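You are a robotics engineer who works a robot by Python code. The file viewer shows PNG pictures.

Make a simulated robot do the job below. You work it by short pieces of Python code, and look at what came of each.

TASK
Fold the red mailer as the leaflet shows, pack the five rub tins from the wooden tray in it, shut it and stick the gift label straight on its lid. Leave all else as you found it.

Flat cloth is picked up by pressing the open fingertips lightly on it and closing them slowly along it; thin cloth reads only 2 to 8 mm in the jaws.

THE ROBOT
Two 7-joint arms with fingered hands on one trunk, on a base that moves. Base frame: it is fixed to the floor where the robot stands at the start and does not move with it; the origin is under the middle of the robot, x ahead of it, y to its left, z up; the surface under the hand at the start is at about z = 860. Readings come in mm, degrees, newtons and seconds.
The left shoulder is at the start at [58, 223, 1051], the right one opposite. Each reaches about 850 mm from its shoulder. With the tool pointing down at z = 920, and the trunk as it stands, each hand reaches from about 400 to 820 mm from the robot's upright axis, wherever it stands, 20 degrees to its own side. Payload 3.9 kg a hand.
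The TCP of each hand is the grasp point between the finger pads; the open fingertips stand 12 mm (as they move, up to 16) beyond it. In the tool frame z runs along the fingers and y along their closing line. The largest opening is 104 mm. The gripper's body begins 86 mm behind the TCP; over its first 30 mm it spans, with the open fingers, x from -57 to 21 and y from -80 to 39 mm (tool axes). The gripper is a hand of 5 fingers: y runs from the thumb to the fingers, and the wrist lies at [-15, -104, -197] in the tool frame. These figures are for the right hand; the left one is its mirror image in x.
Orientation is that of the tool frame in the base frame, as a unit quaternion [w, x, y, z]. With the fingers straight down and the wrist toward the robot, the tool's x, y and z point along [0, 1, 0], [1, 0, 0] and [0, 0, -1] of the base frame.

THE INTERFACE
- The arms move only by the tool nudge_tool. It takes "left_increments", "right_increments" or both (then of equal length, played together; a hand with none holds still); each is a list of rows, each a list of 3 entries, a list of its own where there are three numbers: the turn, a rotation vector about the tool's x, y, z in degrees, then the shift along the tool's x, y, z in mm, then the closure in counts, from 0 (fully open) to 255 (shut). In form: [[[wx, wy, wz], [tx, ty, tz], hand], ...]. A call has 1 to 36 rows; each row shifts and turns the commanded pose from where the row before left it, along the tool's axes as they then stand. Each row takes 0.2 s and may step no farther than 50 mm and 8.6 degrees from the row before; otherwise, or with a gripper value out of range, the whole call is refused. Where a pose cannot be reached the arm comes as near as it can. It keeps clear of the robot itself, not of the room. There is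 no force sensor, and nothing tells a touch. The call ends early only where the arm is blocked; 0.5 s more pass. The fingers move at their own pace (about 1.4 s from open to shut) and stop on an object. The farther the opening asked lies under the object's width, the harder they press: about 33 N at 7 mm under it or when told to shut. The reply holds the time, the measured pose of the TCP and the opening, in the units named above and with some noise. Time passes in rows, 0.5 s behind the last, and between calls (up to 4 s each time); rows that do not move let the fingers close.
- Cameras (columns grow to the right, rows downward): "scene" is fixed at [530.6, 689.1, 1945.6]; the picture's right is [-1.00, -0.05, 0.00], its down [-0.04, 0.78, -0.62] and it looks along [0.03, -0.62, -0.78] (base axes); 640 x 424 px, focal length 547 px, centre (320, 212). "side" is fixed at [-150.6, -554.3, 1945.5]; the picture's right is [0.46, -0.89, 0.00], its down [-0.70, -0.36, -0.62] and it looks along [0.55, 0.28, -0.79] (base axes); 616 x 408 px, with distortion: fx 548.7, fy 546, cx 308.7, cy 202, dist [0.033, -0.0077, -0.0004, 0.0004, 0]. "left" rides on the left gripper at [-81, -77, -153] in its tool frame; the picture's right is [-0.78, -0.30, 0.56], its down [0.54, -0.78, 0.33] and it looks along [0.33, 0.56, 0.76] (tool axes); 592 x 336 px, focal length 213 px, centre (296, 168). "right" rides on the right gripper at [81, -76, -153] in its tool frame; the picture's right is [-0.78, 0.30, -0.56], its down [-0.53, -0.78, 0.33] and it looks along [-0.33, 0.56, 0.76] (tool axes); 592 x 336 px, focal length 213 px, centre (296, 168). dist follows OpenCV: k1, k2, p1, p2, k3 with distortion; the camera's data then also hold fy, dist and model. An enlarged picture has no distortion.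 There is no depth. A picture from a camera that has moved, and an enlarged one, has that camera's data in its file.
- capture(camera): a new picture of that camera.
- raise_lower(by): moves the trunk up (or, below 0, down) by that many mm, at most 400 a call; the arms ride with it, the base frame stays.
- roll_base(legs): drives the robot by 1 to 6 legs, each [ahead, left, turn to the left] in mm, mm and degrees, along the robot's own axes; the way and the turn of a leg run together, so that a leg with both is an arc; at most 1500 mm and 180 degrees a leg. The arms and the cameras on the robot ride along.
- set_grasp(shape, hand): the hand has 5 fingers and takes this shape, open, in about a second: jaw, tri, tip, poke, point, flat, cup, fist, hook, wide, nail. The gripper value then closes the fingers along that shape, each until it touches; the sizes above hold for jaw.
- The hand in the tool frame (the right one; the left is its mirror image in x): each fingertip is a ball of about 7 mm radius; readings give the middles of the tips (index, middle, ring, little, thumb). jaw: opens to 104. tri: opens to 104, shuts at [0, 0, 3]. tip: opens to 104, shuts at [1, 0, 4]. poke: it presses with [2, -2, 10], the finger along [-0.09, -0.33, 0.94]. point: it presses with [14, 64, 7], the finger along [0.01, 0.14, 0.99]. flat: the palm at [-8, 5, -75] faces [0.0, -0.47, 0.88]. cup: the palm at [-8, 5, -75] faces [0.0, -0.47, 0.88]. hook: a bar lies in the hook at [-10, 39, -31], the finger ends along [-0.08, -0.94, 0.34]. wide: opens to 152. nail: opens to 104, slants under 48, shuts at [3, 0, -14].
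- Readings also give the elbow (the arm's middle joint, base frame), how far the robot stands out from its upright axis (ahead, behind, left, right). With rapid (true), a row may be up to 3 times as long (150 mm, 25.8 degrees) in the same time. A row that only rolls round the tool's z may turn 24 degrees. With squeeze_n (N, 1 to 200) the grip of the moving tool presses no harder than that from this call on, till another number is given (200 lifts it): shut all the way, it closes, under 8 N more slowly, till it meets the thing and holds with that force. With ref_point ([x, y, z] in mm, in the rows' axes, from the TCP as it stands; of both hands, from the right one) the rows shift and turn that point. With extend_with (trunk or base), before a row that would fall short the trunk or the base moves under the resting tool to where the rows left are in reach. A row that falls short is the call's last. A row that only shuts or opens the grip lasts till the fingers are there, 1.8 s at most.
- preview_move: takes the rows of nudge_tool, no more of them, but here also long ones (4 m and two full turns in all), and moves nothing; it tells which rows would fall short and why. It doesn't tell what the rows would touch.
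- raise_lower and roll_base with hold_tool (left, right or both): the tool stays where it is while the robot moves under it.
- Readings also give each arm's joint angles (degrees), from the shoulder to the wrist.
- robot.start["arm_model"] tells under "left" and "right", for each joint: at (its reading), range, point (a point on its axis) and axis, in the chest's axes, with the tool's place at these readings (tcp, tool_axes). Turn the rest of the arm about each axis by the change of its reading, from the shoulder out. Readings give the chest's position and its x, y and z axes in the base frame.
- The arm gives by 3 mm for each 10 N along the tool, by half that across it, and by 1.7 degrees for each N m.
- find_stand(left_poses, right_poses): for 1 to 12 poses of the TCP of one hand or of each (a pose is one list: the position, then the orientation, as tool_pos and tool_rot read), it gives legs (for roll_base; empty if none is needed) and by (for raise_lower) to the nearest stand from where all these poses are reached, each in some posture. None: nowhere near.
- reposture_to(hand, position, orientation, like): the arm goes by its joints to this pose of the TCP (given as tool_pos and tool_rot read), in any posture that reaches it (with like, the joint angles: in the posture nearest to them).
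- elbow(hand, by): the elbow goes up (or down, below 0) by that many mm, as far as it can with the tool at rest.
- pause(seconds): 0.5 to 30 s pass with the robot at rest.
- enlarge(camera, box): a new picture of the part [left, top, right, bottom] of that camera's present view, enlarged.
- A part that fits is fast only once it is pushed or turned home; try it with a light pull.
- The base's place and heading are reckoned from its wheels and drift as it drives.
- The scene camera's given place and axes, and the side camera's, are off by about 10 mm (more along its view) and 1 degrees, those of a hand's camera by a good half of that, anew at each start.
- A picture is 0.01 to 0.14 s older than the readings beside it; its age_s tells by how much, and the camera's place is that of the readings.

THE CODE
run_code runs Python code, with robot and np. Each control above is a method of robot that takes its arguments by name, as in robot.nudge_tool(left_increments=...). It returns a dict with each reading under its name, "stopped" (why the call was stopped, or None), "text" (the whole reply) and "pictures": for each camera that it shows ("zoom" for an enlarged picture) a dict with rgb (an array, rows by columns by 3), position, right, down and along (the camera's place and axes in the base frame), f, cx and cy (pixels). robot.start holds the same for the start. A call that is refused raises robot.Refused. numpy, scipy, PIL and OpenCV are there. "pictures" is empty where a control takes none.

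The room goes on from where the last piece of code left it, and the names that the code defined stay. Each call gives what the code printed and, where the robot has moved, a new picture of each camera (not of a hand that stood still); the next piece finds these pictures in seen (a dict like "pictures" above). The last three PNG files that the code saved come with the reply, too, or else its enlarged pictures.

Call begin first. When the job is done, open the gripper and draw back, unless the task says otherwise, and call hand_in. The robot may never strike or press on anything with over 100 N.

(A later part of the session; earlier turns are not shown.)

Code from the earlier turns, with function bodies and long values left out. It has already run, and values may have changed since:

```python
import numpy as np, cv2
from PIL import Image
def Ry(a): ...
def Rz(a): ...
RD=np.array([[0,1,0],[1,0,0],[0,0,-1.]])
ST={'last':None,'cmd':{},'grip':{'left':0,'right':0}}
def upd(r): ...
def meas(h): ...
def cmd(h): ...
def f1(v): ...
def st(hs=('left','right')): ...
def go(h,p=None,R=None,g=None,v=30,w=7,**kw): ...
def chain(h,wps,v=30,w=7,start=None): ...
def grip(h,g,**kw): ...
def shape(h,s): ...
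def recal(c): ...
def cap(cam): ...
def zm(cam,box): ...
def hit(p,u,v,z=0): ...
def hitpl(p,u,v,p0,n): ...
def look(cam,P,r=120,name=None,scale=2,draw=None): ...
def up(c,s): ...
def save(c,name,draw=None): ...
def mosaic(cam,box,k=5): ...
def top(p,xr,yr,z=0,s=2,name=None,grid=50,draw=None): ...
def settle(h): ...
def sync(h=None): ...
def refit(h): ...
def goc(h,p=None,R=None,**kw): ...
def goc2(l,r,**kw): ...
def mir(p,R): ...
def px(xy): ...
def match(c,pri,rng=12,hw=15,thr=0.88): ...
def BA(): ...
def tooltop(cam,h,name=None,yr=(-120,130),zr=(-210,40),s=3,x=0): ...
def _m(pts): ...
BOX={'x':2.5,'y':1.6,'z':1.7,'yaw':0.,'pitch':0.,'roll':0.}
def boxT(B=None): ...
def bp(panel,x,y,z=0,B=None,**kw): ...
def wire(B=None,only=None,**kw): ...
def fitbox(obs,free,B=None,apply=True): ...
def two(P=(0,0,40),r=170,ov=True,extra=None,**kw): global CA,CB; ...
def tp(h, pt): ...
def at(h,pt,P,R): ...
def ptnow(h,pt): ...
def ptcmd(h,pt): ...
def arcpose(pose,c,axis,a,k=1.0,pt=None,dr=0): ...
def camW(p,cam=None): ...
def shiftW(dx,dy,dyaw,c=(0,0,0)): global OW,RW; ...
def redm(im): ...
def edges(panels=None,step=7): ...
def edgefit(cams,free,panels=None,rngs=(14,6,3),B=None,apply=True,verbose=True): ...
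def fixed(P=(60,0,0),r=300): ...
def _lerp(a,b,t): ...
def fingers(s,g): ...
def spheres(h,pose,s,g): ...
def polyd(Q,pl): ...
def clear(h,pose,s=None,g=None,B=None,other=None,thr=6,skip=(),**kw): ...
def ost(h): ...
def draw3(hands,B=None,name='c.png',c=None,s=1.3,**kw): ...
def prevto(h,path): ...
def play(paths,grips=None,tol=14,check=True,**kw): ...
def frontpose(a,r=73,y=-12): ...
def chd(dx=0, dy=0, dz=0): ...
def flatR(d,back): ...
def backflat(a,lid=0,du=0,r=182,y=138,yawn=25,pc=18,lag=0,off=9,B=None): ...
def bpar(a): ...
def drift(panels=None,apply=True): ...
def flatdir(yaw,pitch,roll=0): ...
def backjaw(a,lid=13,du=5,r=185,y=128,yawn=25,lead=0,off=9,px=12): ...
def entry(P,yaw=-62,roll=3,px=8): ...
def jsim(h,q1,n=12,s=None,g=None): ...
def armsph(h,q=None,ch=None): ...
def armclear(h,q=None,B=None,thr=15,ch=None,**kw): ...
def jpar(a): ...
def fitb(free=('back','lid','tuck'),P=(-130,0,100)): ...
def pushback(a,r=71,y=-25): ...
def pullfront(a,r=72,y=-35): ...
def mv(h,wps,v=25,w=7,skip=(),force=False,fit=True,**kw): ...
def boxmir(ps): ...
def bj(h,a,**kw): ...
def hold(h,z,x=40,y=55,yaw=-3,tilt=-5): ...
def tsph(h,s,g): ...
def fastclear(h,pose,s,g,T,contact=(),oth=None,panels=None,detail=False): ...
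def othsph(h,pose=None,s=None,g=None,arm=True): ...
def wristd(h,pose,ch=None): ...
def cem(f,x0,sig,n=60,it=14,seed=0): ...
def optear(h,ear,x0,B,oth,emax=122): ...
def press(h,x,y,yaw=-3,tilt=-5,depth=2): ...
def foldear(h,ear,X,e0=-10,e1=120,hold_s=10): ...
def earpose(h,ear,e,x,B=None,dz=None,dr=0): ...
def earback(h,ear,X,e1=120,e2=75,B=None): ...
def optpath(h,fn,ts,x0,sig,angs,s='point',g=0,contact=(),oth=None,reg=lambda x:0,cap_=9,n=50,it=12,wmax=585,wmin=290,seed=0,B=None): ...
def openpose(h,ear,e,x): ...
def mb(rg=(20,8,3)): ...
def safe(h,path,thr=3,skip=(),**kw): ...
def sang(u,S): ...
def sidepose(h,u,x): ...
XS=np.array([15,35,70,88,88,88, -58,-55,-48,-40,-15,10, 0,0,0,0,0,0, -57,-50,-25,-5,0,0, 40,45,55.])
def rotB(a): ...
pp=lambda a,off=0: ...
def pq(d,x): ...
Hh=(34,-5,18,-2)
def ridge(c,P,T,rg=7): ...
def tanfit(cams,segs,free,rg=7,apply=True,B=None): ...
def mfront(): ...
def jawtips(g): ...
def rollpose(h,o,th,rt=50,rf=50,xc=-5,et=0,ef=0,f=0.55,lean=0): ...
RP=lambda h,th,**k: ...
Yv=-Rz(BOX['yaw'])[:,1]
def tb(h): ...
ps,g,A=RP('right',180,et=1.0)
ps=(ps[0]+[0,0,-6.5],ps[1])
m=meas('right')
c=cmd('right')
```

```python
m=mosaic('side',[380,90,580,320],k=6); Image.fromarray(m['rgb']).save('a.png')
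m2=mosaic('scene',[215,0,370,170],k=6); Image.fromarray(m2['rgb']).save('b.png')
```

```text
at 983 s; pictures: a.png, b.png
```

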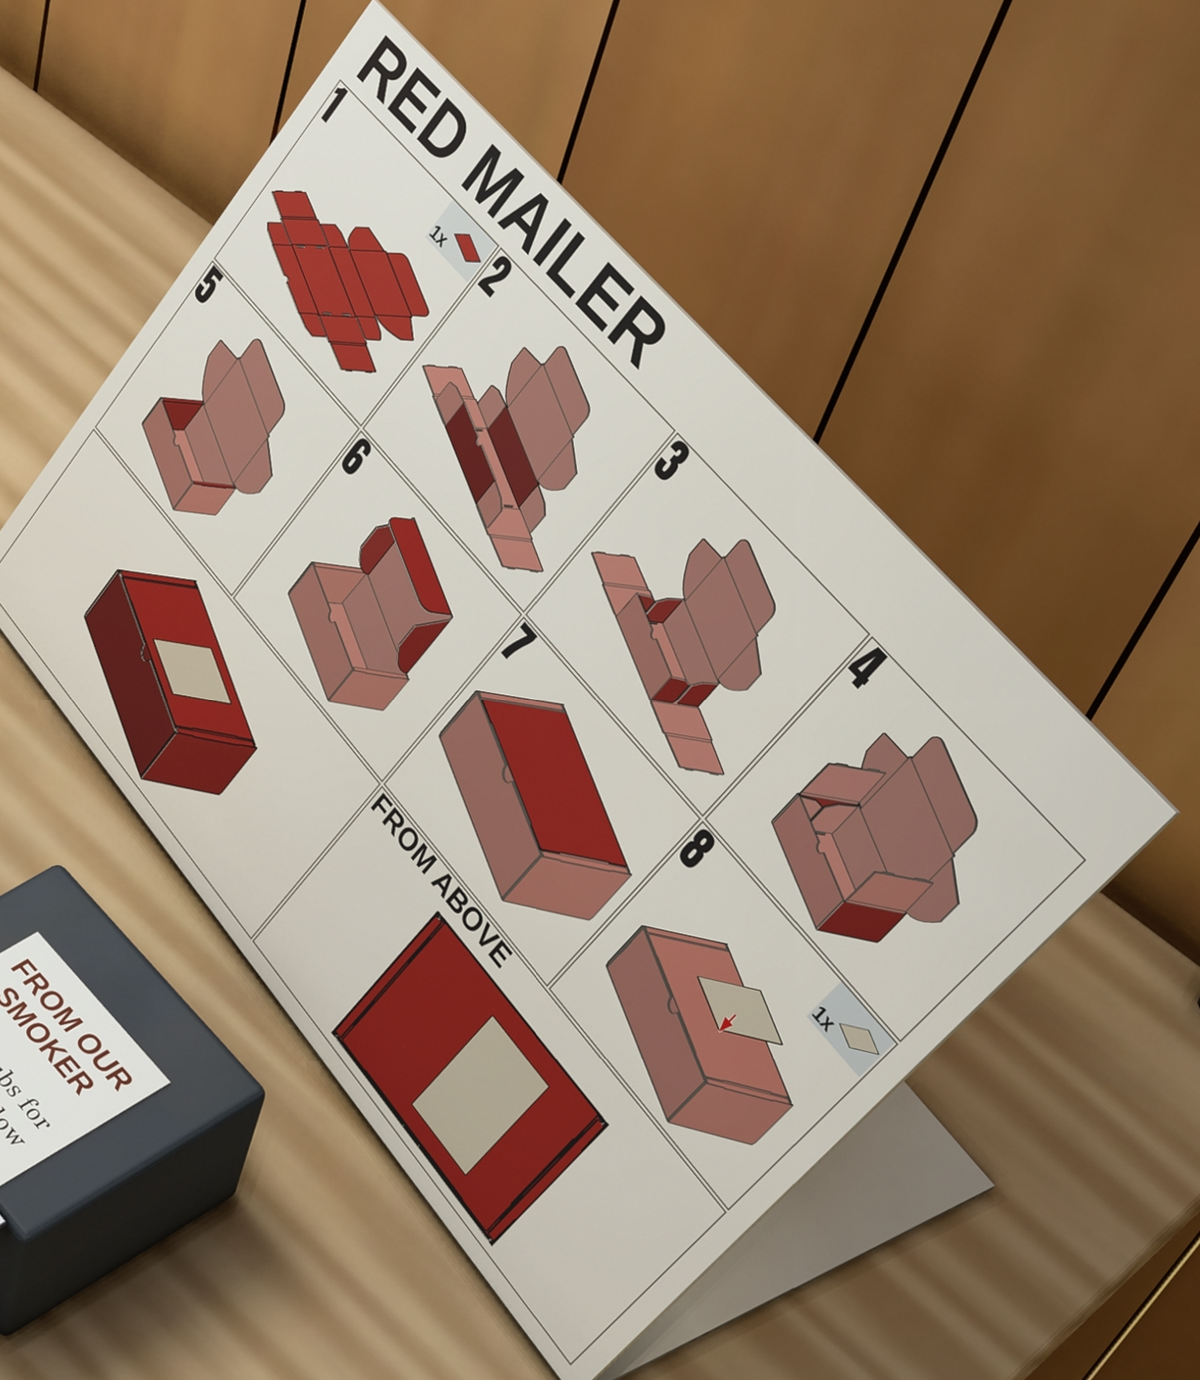

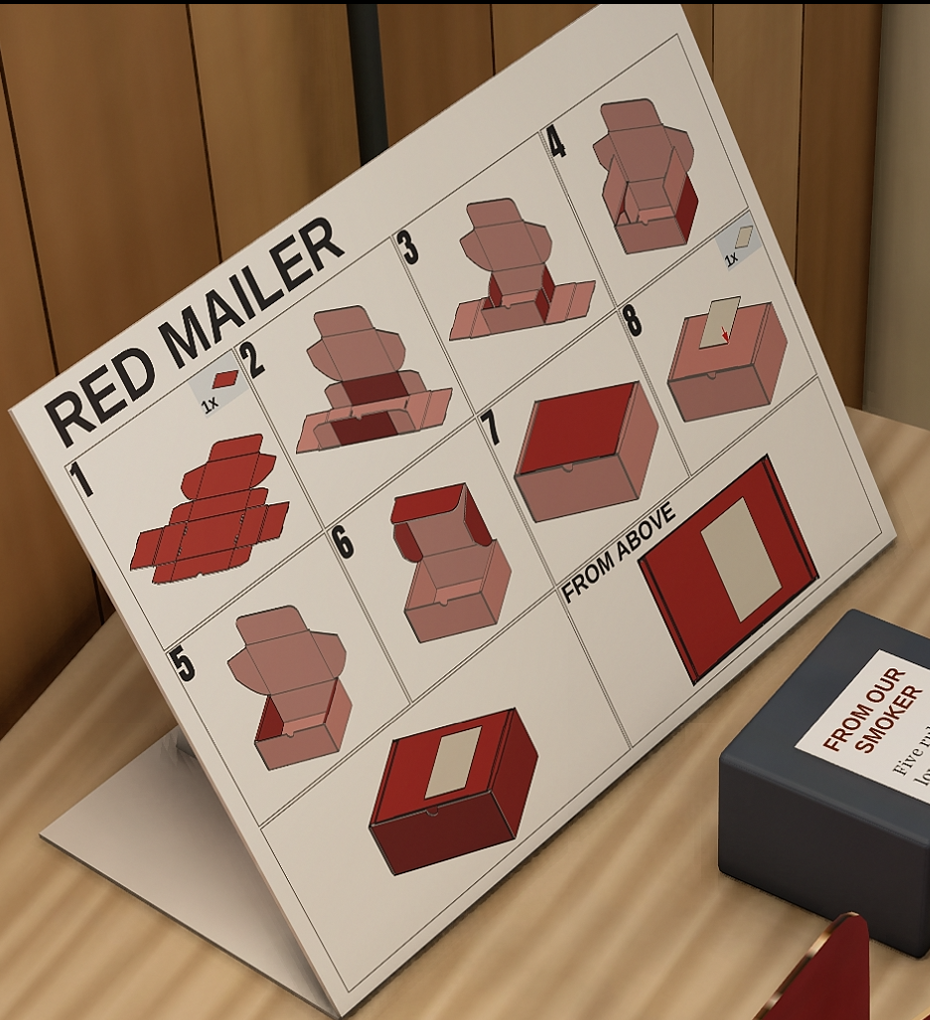

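```python
src='''
def fitpose(free=('x','y','yaw','back'),panels=('back','tuck','duL','duR','base','outR'),rngs=(8,4,3),**kw):
    return edgefit(fixed(bp('base',10,0,90),280),list(free),panels=list(panels),rngs=rngs,**kw)
'''
open('lib11.py','a').write(src); exec(src)
c=cmd('left'); go('left',c[0]+[0,0,12],v=4); refit('left')
shape('right','point')
fitpose(); mfront()
XSL=XS.copy(); XSL[21:24]=[0,3,3]
p0=sidepose('left',54,XSL)
wl=[hold('left',125,*Hh),(np.array([-165,90,205.]),Rz(-40)@Ry(-2)@RD),(np.array([-165,270,205.]),Rz(-70)@Ry(-15)@RD),(p0[0]+[0,50,30],p0[1]),p0]
print(safe('left',chain('left',wl,v=8,w=4),thr=6),prevto('left',chain('left',wl,v=50,w=15)+[sidepose('left',u,XSL) for u in np.linspace(60,210,10)]))
mv('left',wl)
H2=(5,3,58,0)
wr=[hold('right',130,*H2),hold('right',14,*H2)]
print(safe('right',chain('right',wr,v=8,w=4),thr=6),prevto('right',chain('right',wr)))
mv('right',wr); press('right',*H2,depth=1.5); st()
fitpose(); mfront()
two((-140,40,60),150)
```

```text
{'x': -144.12, 'y': 10.18, 'yaw': -5.45, 'back': 86.85} n [127, 147] med res 0.69 
{'front': 86.9} [28, 33] res 0.10
{} every row is in reach
{'base:i3': 5.1} every row is in reach
left point p [-149.8, 252.2, 60.1] err [-0.1, -0.1, 0.6] aerr 0.1 z [0.2, -0.72, -0.67] y [0.18, -0.64, 0.75] w 0.1 q [23, 50, -15, 83, 135, -71, -84] elb [-501, 471, 105]
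right point p [-167.8, -45.4, 6.1] err [-1.6, -0.3, 4.1] aerr 1.0 z [0.01, 0.01, -1.0] y [0.61, 0.79, 0.02] w 95.9 q [31, 11, -25, 111, -143, 93, 168] elb [-423, -277, 22]
{'x': -143.74, 'y': 10.28, 'yaw': -5.43, 'back': 86.95} n [135, 121] med res 0.69 
{'front': 86.7} [48, 25] res 0.09
at 999 s; pictures: scene, right, left, side, a.png, b.png
```

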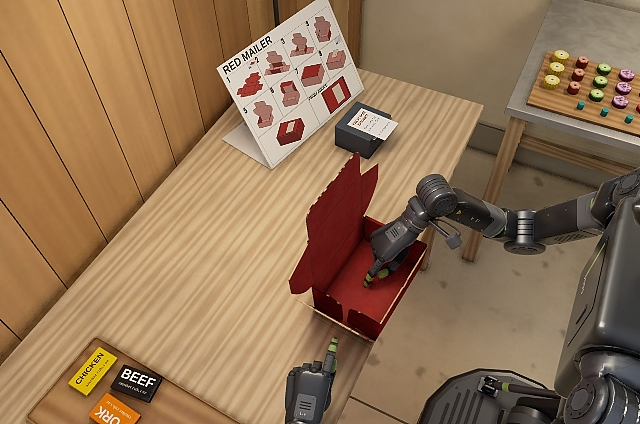

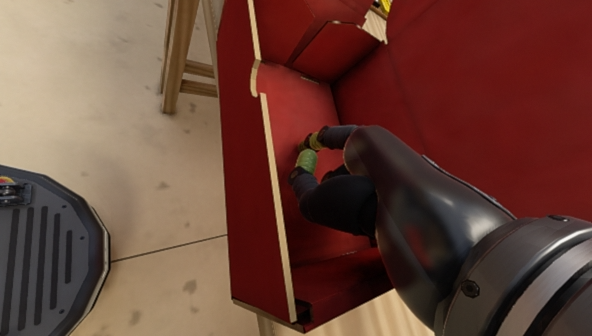

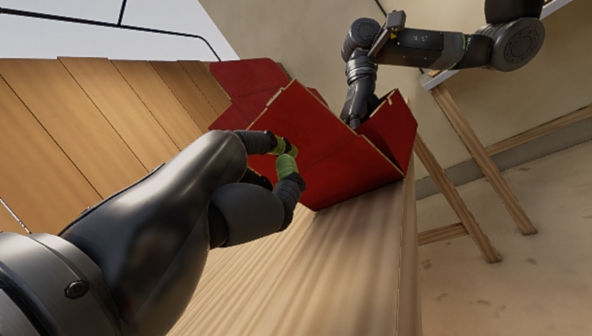

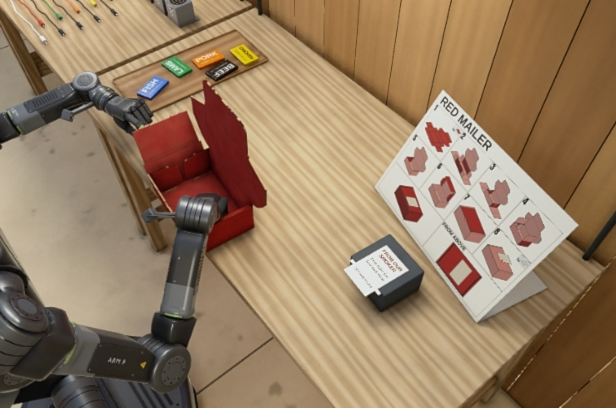

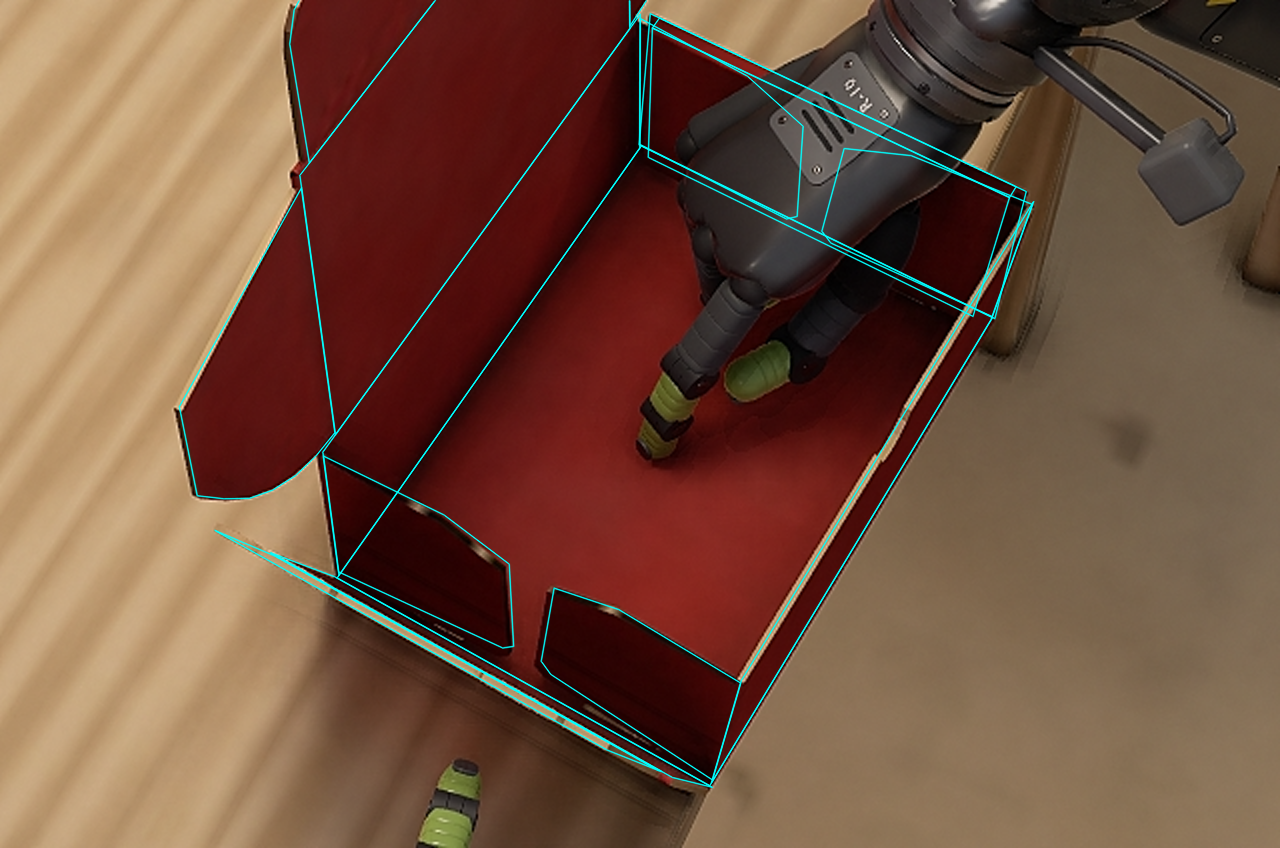

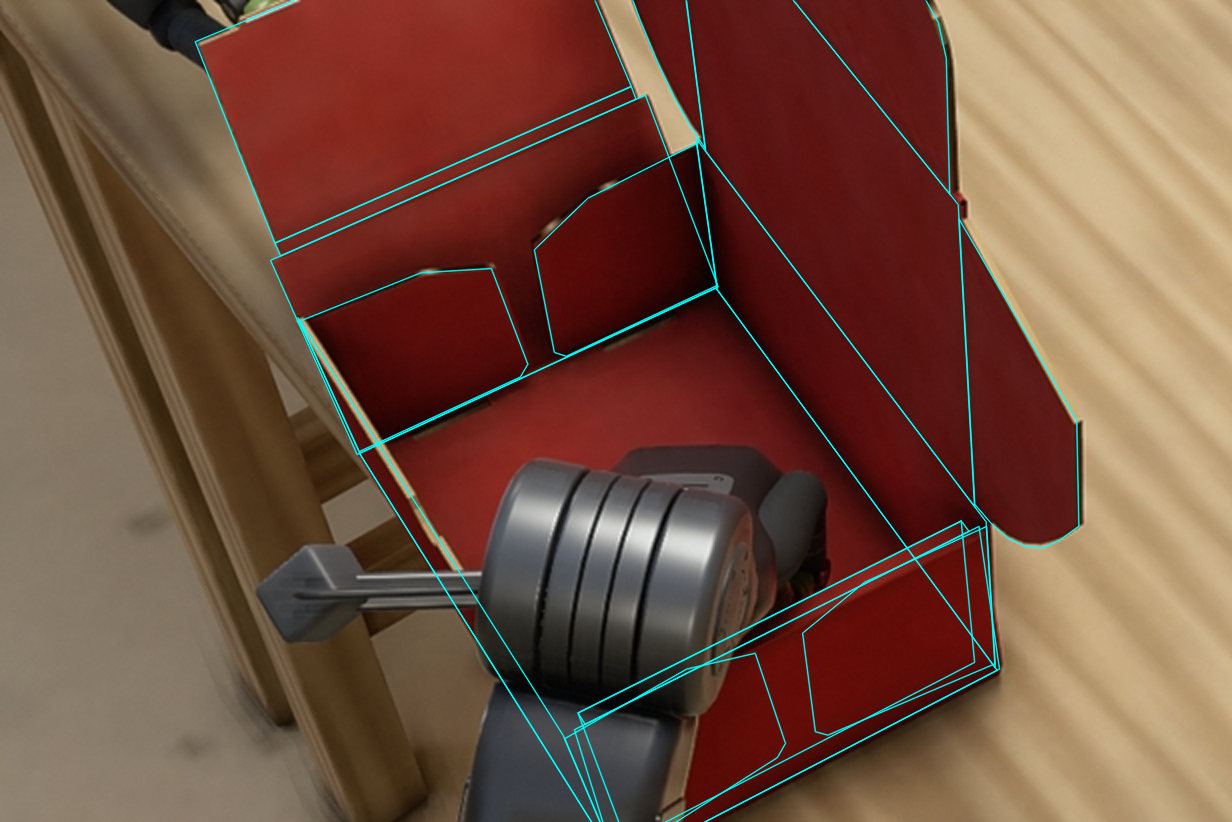

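```python
print([clear('left',sidepose('left',u,XSL),thr=8,other=ost('right'),skip=['inL:i'],**sang(u,'L')) for u in (90,150,180,210)])
play({'left':[sidepose('left',u,XSL) for u in np.linspace(58,170,29)]})
look('side',bp('base',0,100,80),90,'c.png',draw=wire(**sang(170,'L')))
play({'left':[sidepose('left',u,XSL) for u in np.linspace(174,210,10)]}); st()
upd(robot.pause(seconds=6))
c=cmd('left'); Yv=Rz(BOX['yaw'])[:,1]
play({'left':chain('left',[(c[0]+Yv*4+[0,0,20],c[1]),(c[0]+Yv*15+[0,0,50],c[1]),(c[0]+Yv*40+[0,0,85],Rz(-92)@Ry(-10)@RD),(c[0]+Yv*130+[-20,0,95],Rz(-92)@Ry(-30)@RD)],v=8)}); refit('left')
BOX.update(outL=68.4,spL=82,inL=0); fitpose()
two(bp('base',0,110,80),100)
```

```text
[{}, {}, {}, {}]
left point p [-118.6, 126.4, 82.8] err [-0.1, 0.8, 1.2] aerr 0.2 z [0.01, 0.18, -0.98] y [-0.06, -0.98, -0.18] w 95.9 q [71, 32, -57, 85, 89, -90, -46] elb [-316, 383, 205]
right point p [-166.2, -44.9, 7.5] err [-0.0, 0.1, 5.5] aerr 1.3 z [0.01, 0.02, -1.0] y [0.61, 0.79, 0.02] w 0.2 q [30, 11, -25, 111, -143, 92, 167] elb [-425, -278, 22]
{'x': -143.82, 'y': 10.21, 'yaw': -5.37, 'back': 86.9} n [129, 121] med res 0.67
at 1021 s; pictures: scene, left, side, c.png, a.png, b.png
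```

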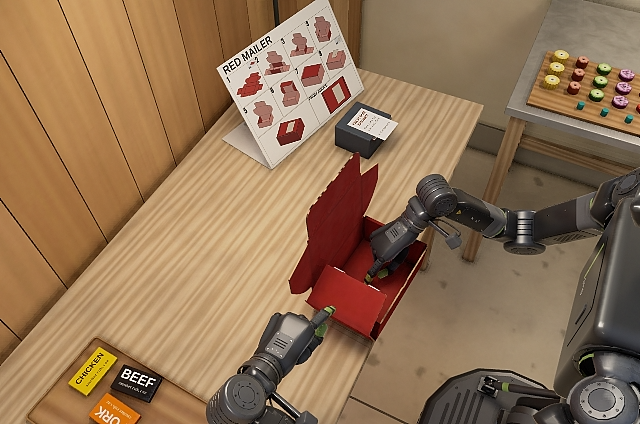

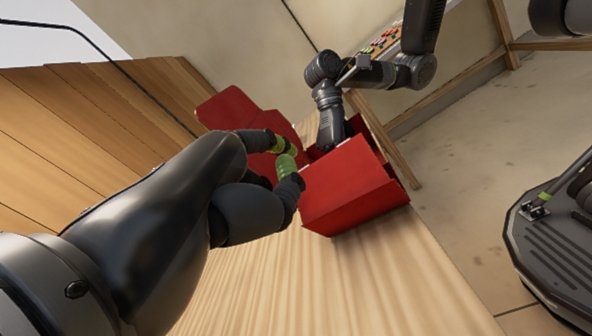

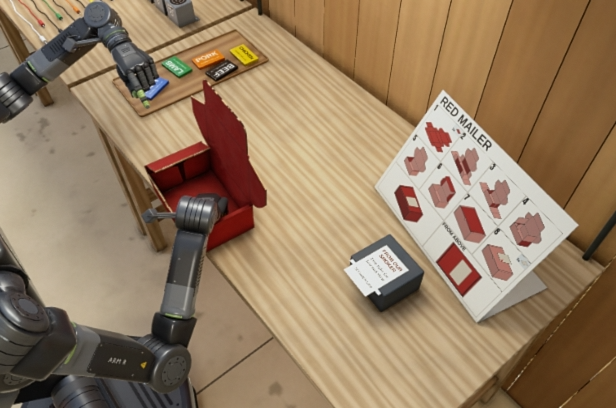

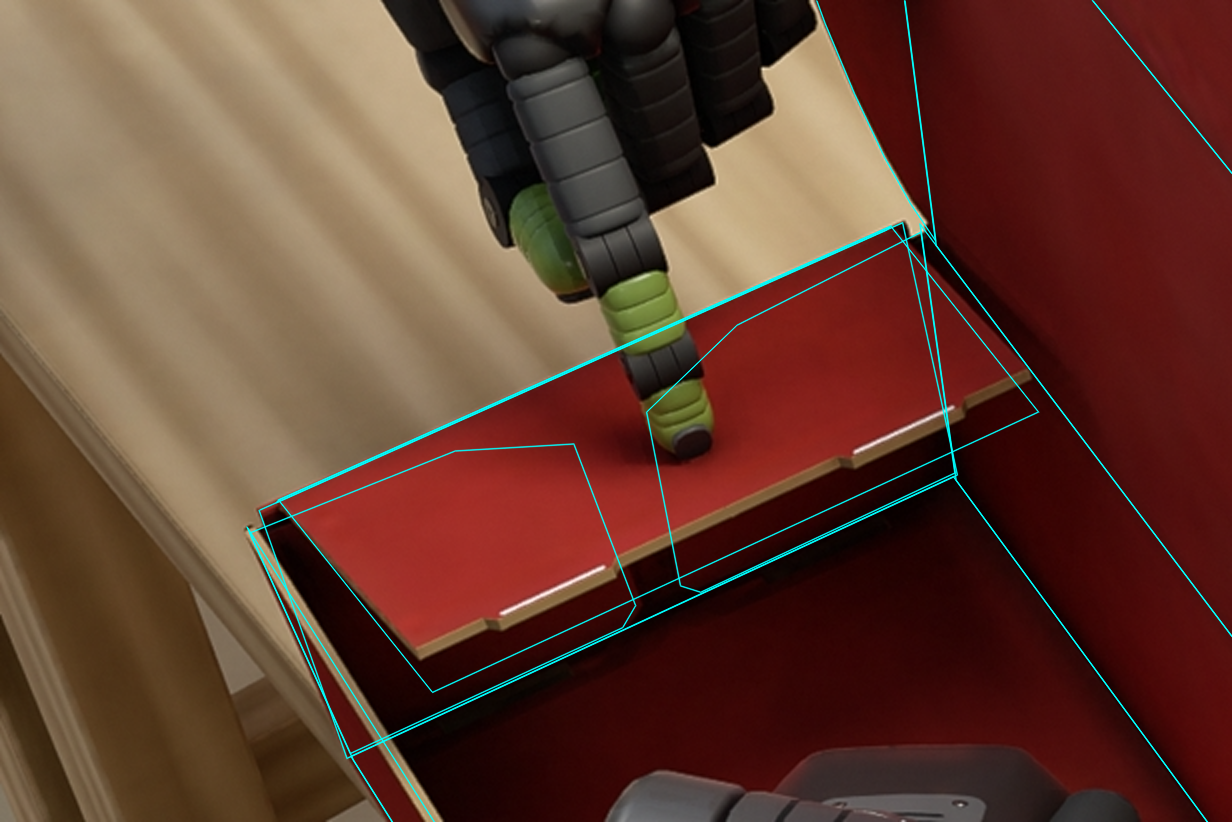

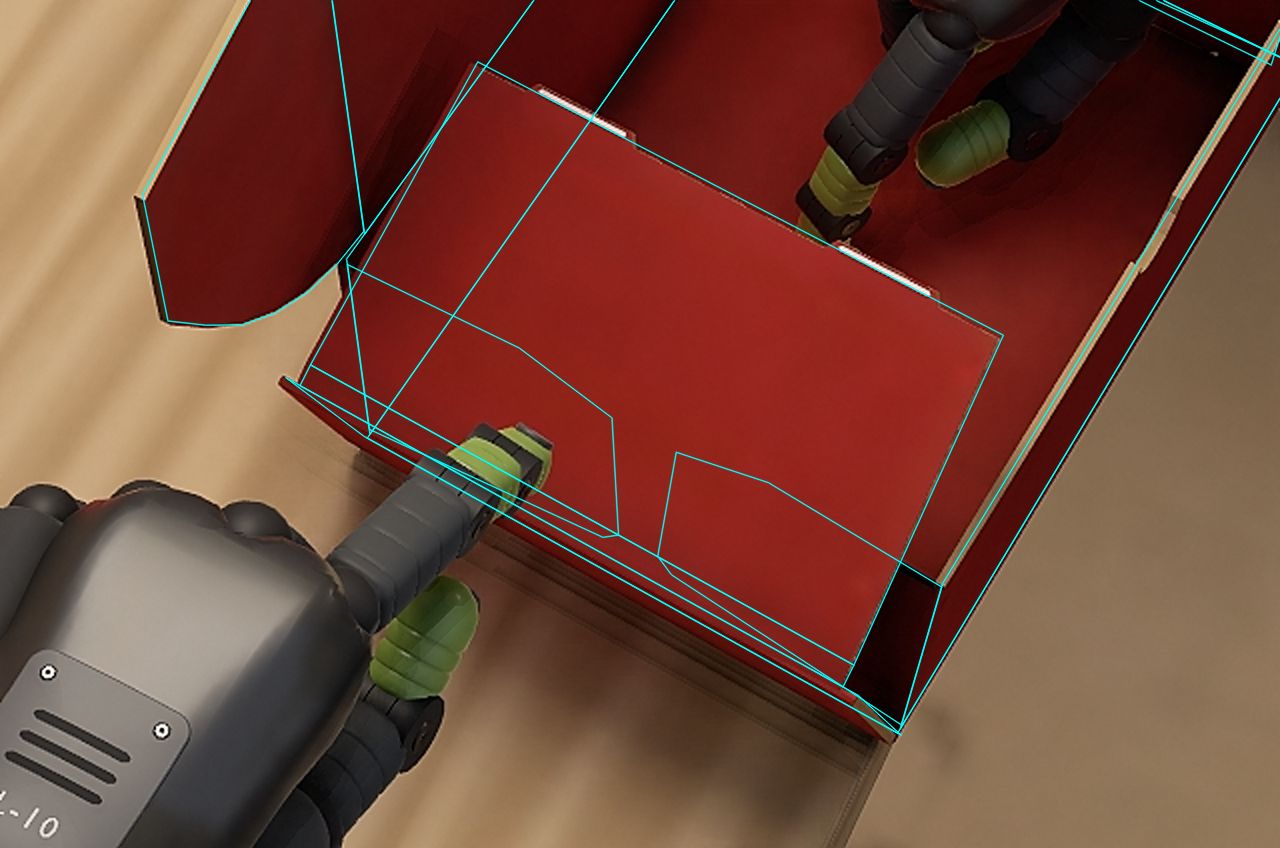

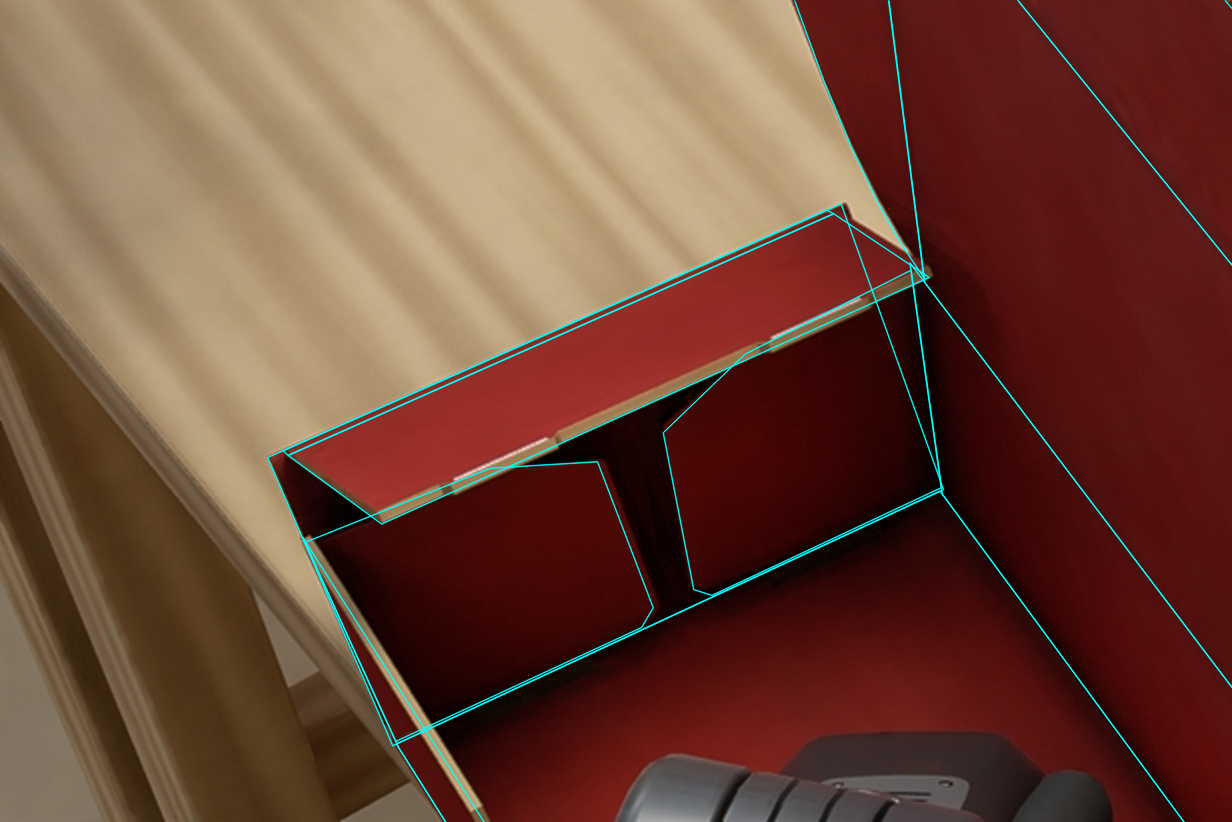

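```python
shape('left','jaw')
def RP2(h,th):
    ps,g,A=RP(h,th,et=np.interp(th,[120,160,172,180],[0.5,3,2.5,1.5])); return (ps[0]+[0,0,np.interp(th,[155,165,180],[0,3.5,6])],ps[1]),g,A
ps,g,A=RP2('left',90)
grip('left',int(g),squeeze_n=33)
wps=[(ps[0]+Yv*80+[0,0,90],ps[1]),(ps[0]+Yv*52+[0,0,42],ps[1])]
print(g,safe('left',chain('left',wps,v=8,w=4),thr=8))
print(prevto('left',chain('left',wps+[ps])+[RP2('left',t)[0] for t in range(100,181,10)]))
print([clear('left',RP2('left',t)[0],'jaw',RP2('left',t)[1],other=ost('right'),skip=['inL','outL','eL'],**RP2('left',t)[2]) for t in (90,120,150,180)])
mv('left',wps)
go('left',*ps,v=5)
P_=[RP2('left',t) for t in np.arange(94,167,4.)]
play({'left':[p[0] for p in P_]},{'left':[p[1] for p in P_]}); st()
BOX.update(P_[-1][2]); fitpose(); print(tb('left'))
look('side',bp('base',0,100,40),70,'a.png'); look('right',bp('base',30,100,10),70,'b.png')
```

```text
69.38361098681297 {}
every row is in reach
[{}, {}, {}, {}]
left jaw p [-139.3, 114.5, 40.8] err [-0.2, 0.1, 0.6] aerr 0.3 z [-0.01, -0.1, -0.99] y [-0.09, -0.99, 0.1] w 22.4 q [59, 36, -50, 88, 97, -80, -55] elb [-354, 405, 159]
right point p [-166.4, -45.2, 6.7] err [-0.2, -0.2, 4.7] aerr 1.3 z [0.01, 0.02, -1.0] y [0.61, 0.79, 0.02] w 0.0 q [30, 11, -25, 111, -143, 93, 167] elb [-424, -278, 21]
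{'x': -143.75, 'y': 10.01, 'yaw': -5.4, 'back': 86.97} n [125, 121] med res 0.79 
[85.2, 84.9, 84.3, 90.4, 122.5]
at 1035 s; pictures: scene, right, left, side, a.png, b.png
```

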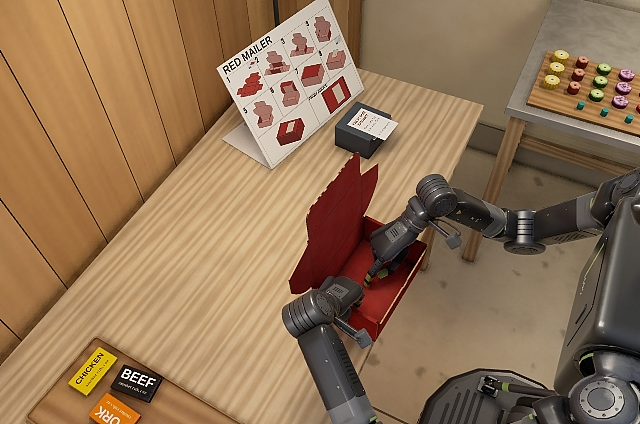

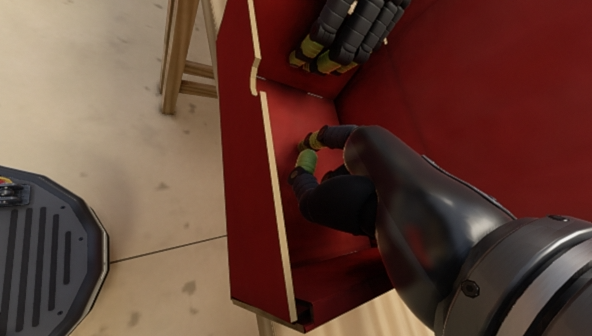

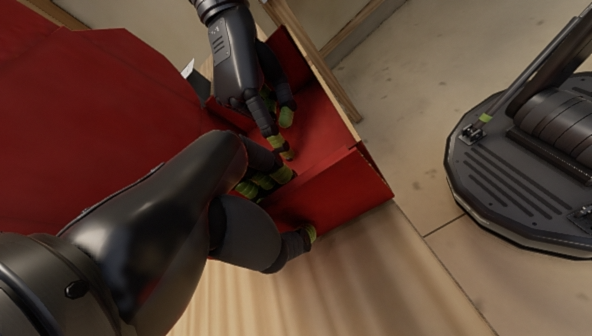

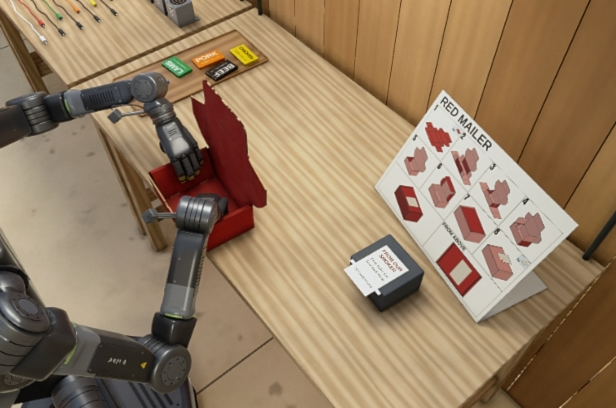

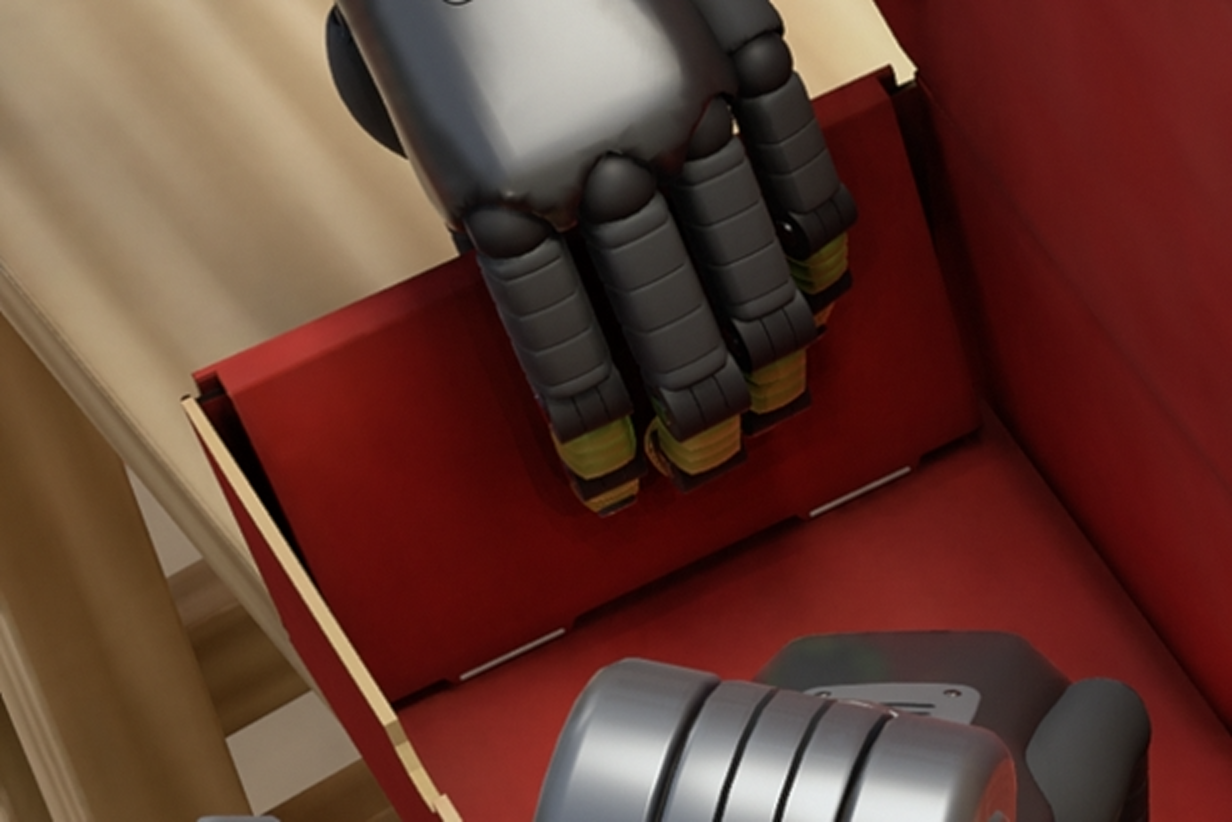

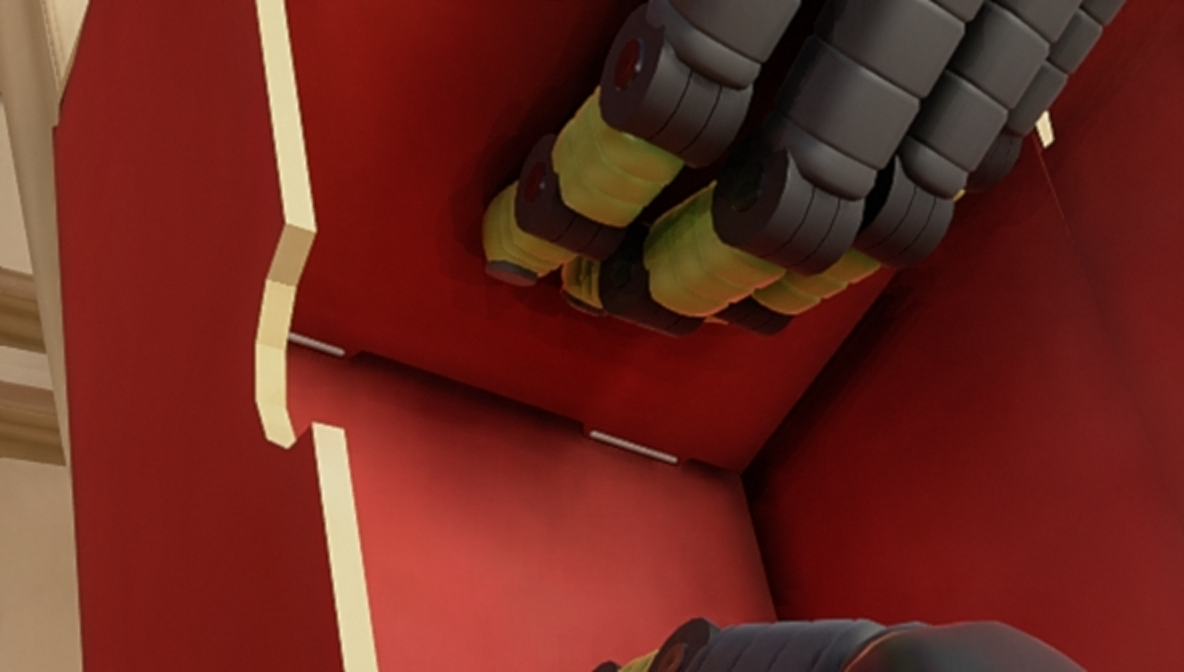

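```python
for th in [170,174,177,180]:
    ps,g,A=RP2('left',th); play({'left':[ps,ps]},{'left':g}); print(th,round(g),tb('left'),f1(meas('left')[0]-ps[0]))
play({'left':[ps,ps]},{'left':246}); print(tb('left'),f1(meas('left')[0]-ps[0]))
look('side',bp('base',0,100,40),70,'c.png')
ps=(ps[0]+[0,0,-2],ps[1]); play({'left':[ps,ps,ps]},{'left':255}); print(tb('left'),f1(meas('left')[0]-ps[0])); st('left')
look('side',bp('base',0,100,40),70,'a.png'); look('right',bp('base',30,100,10),70,'b.png')
```

```text
170 207 [87.2, 86.3, 87.2, 90.4, 119.8] [0.3, -0.9, 0.1]
174 218 [90.6, 89.2, 89.7, 93.0, 120.7] [1.0, -0.8, 1.1]
177 225 [91.4, 91.6, 91.0, 93.7, 121.5] [0.4, -1.1, 1.5]
180 233 [99.8, 99.7, 97.4, 98.9, 119.4] [1.0, 0.2, -0.1]
[102.3, 100.1, 100.5, 100.6, 120.2] [0.3, 0.7, 1.5]
[101.4, 101.0, 99.7, 100.3, 119.2] [0.3, 0.5, 3.1]
left jaw p [-138.1, 120.3, 41.9] err [0.3, 0.5, 3.1] aerr 0.3 z [0.0, -0.0, -1.0] y [-0.1, -1.0, 0.0] w 6.3 q [62, 35, -53, 88, 93, -83, -53] elb [-348, 402, 169]
at 1042 s; pictures: scene, left, side, c.png, a.png, b.png
```

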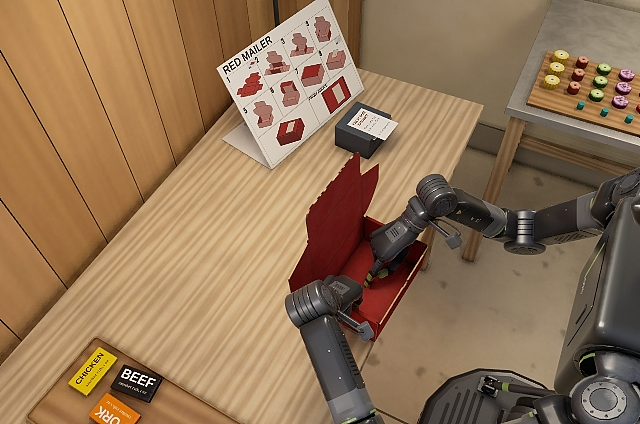

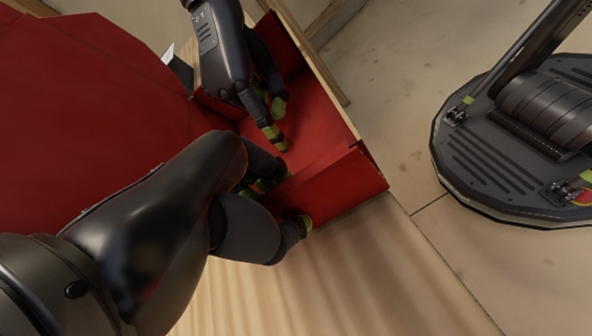

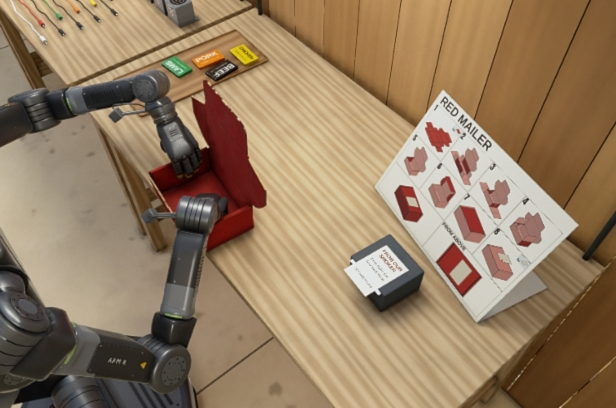

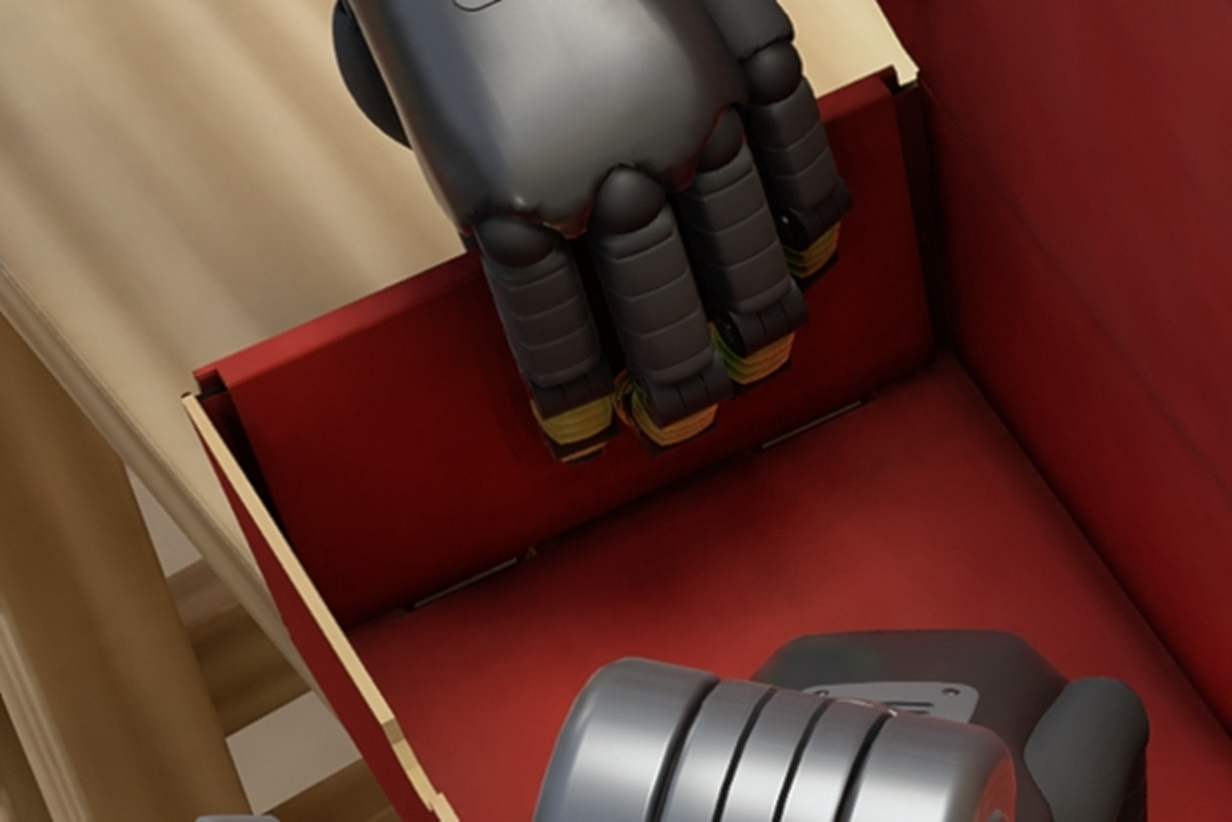

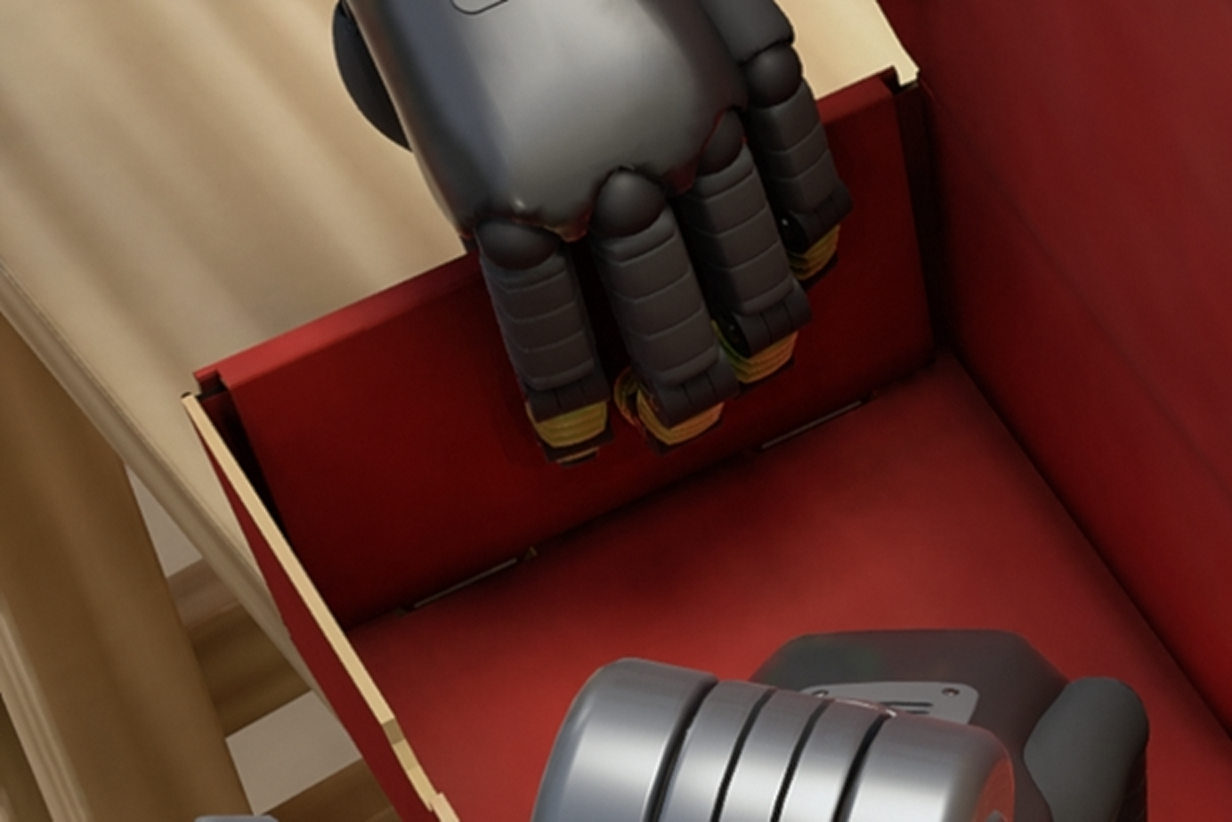

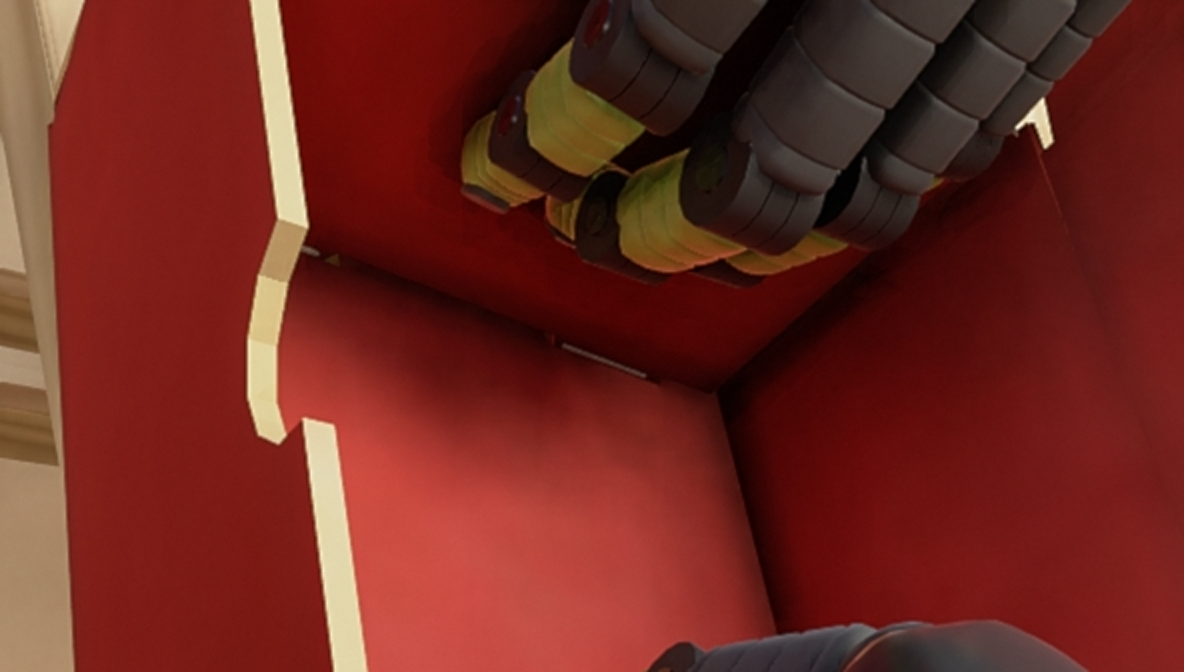

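```python
upd(robot.pause(seconds=10))
BOX.update(outL=90,spL=90,inL=90)
c=cmd('right'); go('right',c[0]+[0,0,12],v=4); refit('right')
mv('right',[hold('right',130,*H2),(np.array([-190,-290,140.]),Rz(70)@Ry(-20)@RD)])
m=meas('left'); go('left',cmd('left')[0]+[0,0,m[0][2]-cmd('left')[0][2]-0.5],v=2)
def boxmove(ps,B0,B1,t=1.):
    c0=np.array([B0['x'],B0['y'],0]); c1=np.array([B1['x'],B1['y'],0]); Q=Rz((B1['yaw']-B0['yaw'])*t)
    return c0+(c1-c0)*t+Q@(ps[0]-c0),Q@ps[1]
B0=dict(BOX); B1=dict(BOX,x=-112,y=10,yaw=0); c=cmd('left')
play({'left':[boxmove(c,B0,B1,t) for t in np.linspace(0.08,1,12)]}); st('left')
BOX.update(B1); fitpose(rngs=(20,8,3))
two((-110,0,60),170)
```

```text
left jaw p [-114.4, 119.3, 42.0] err [2.6, -0.5, 1.5] aerr 0.4 z [-0.0, 0.0, -1.0] y [-0.0, -1.0, -0.0] w 4.0 q [63, 34, -53, 85, 91, -81, -50] elb [-340, 395, 167]
{'x': -103.28, 'y': 9.47, 'yaw': 3.26, 'back': 87.35} n [105, 110] med res 0.63
at 1061 s; pictures: scene, right, left, side, a.png, b.png
```

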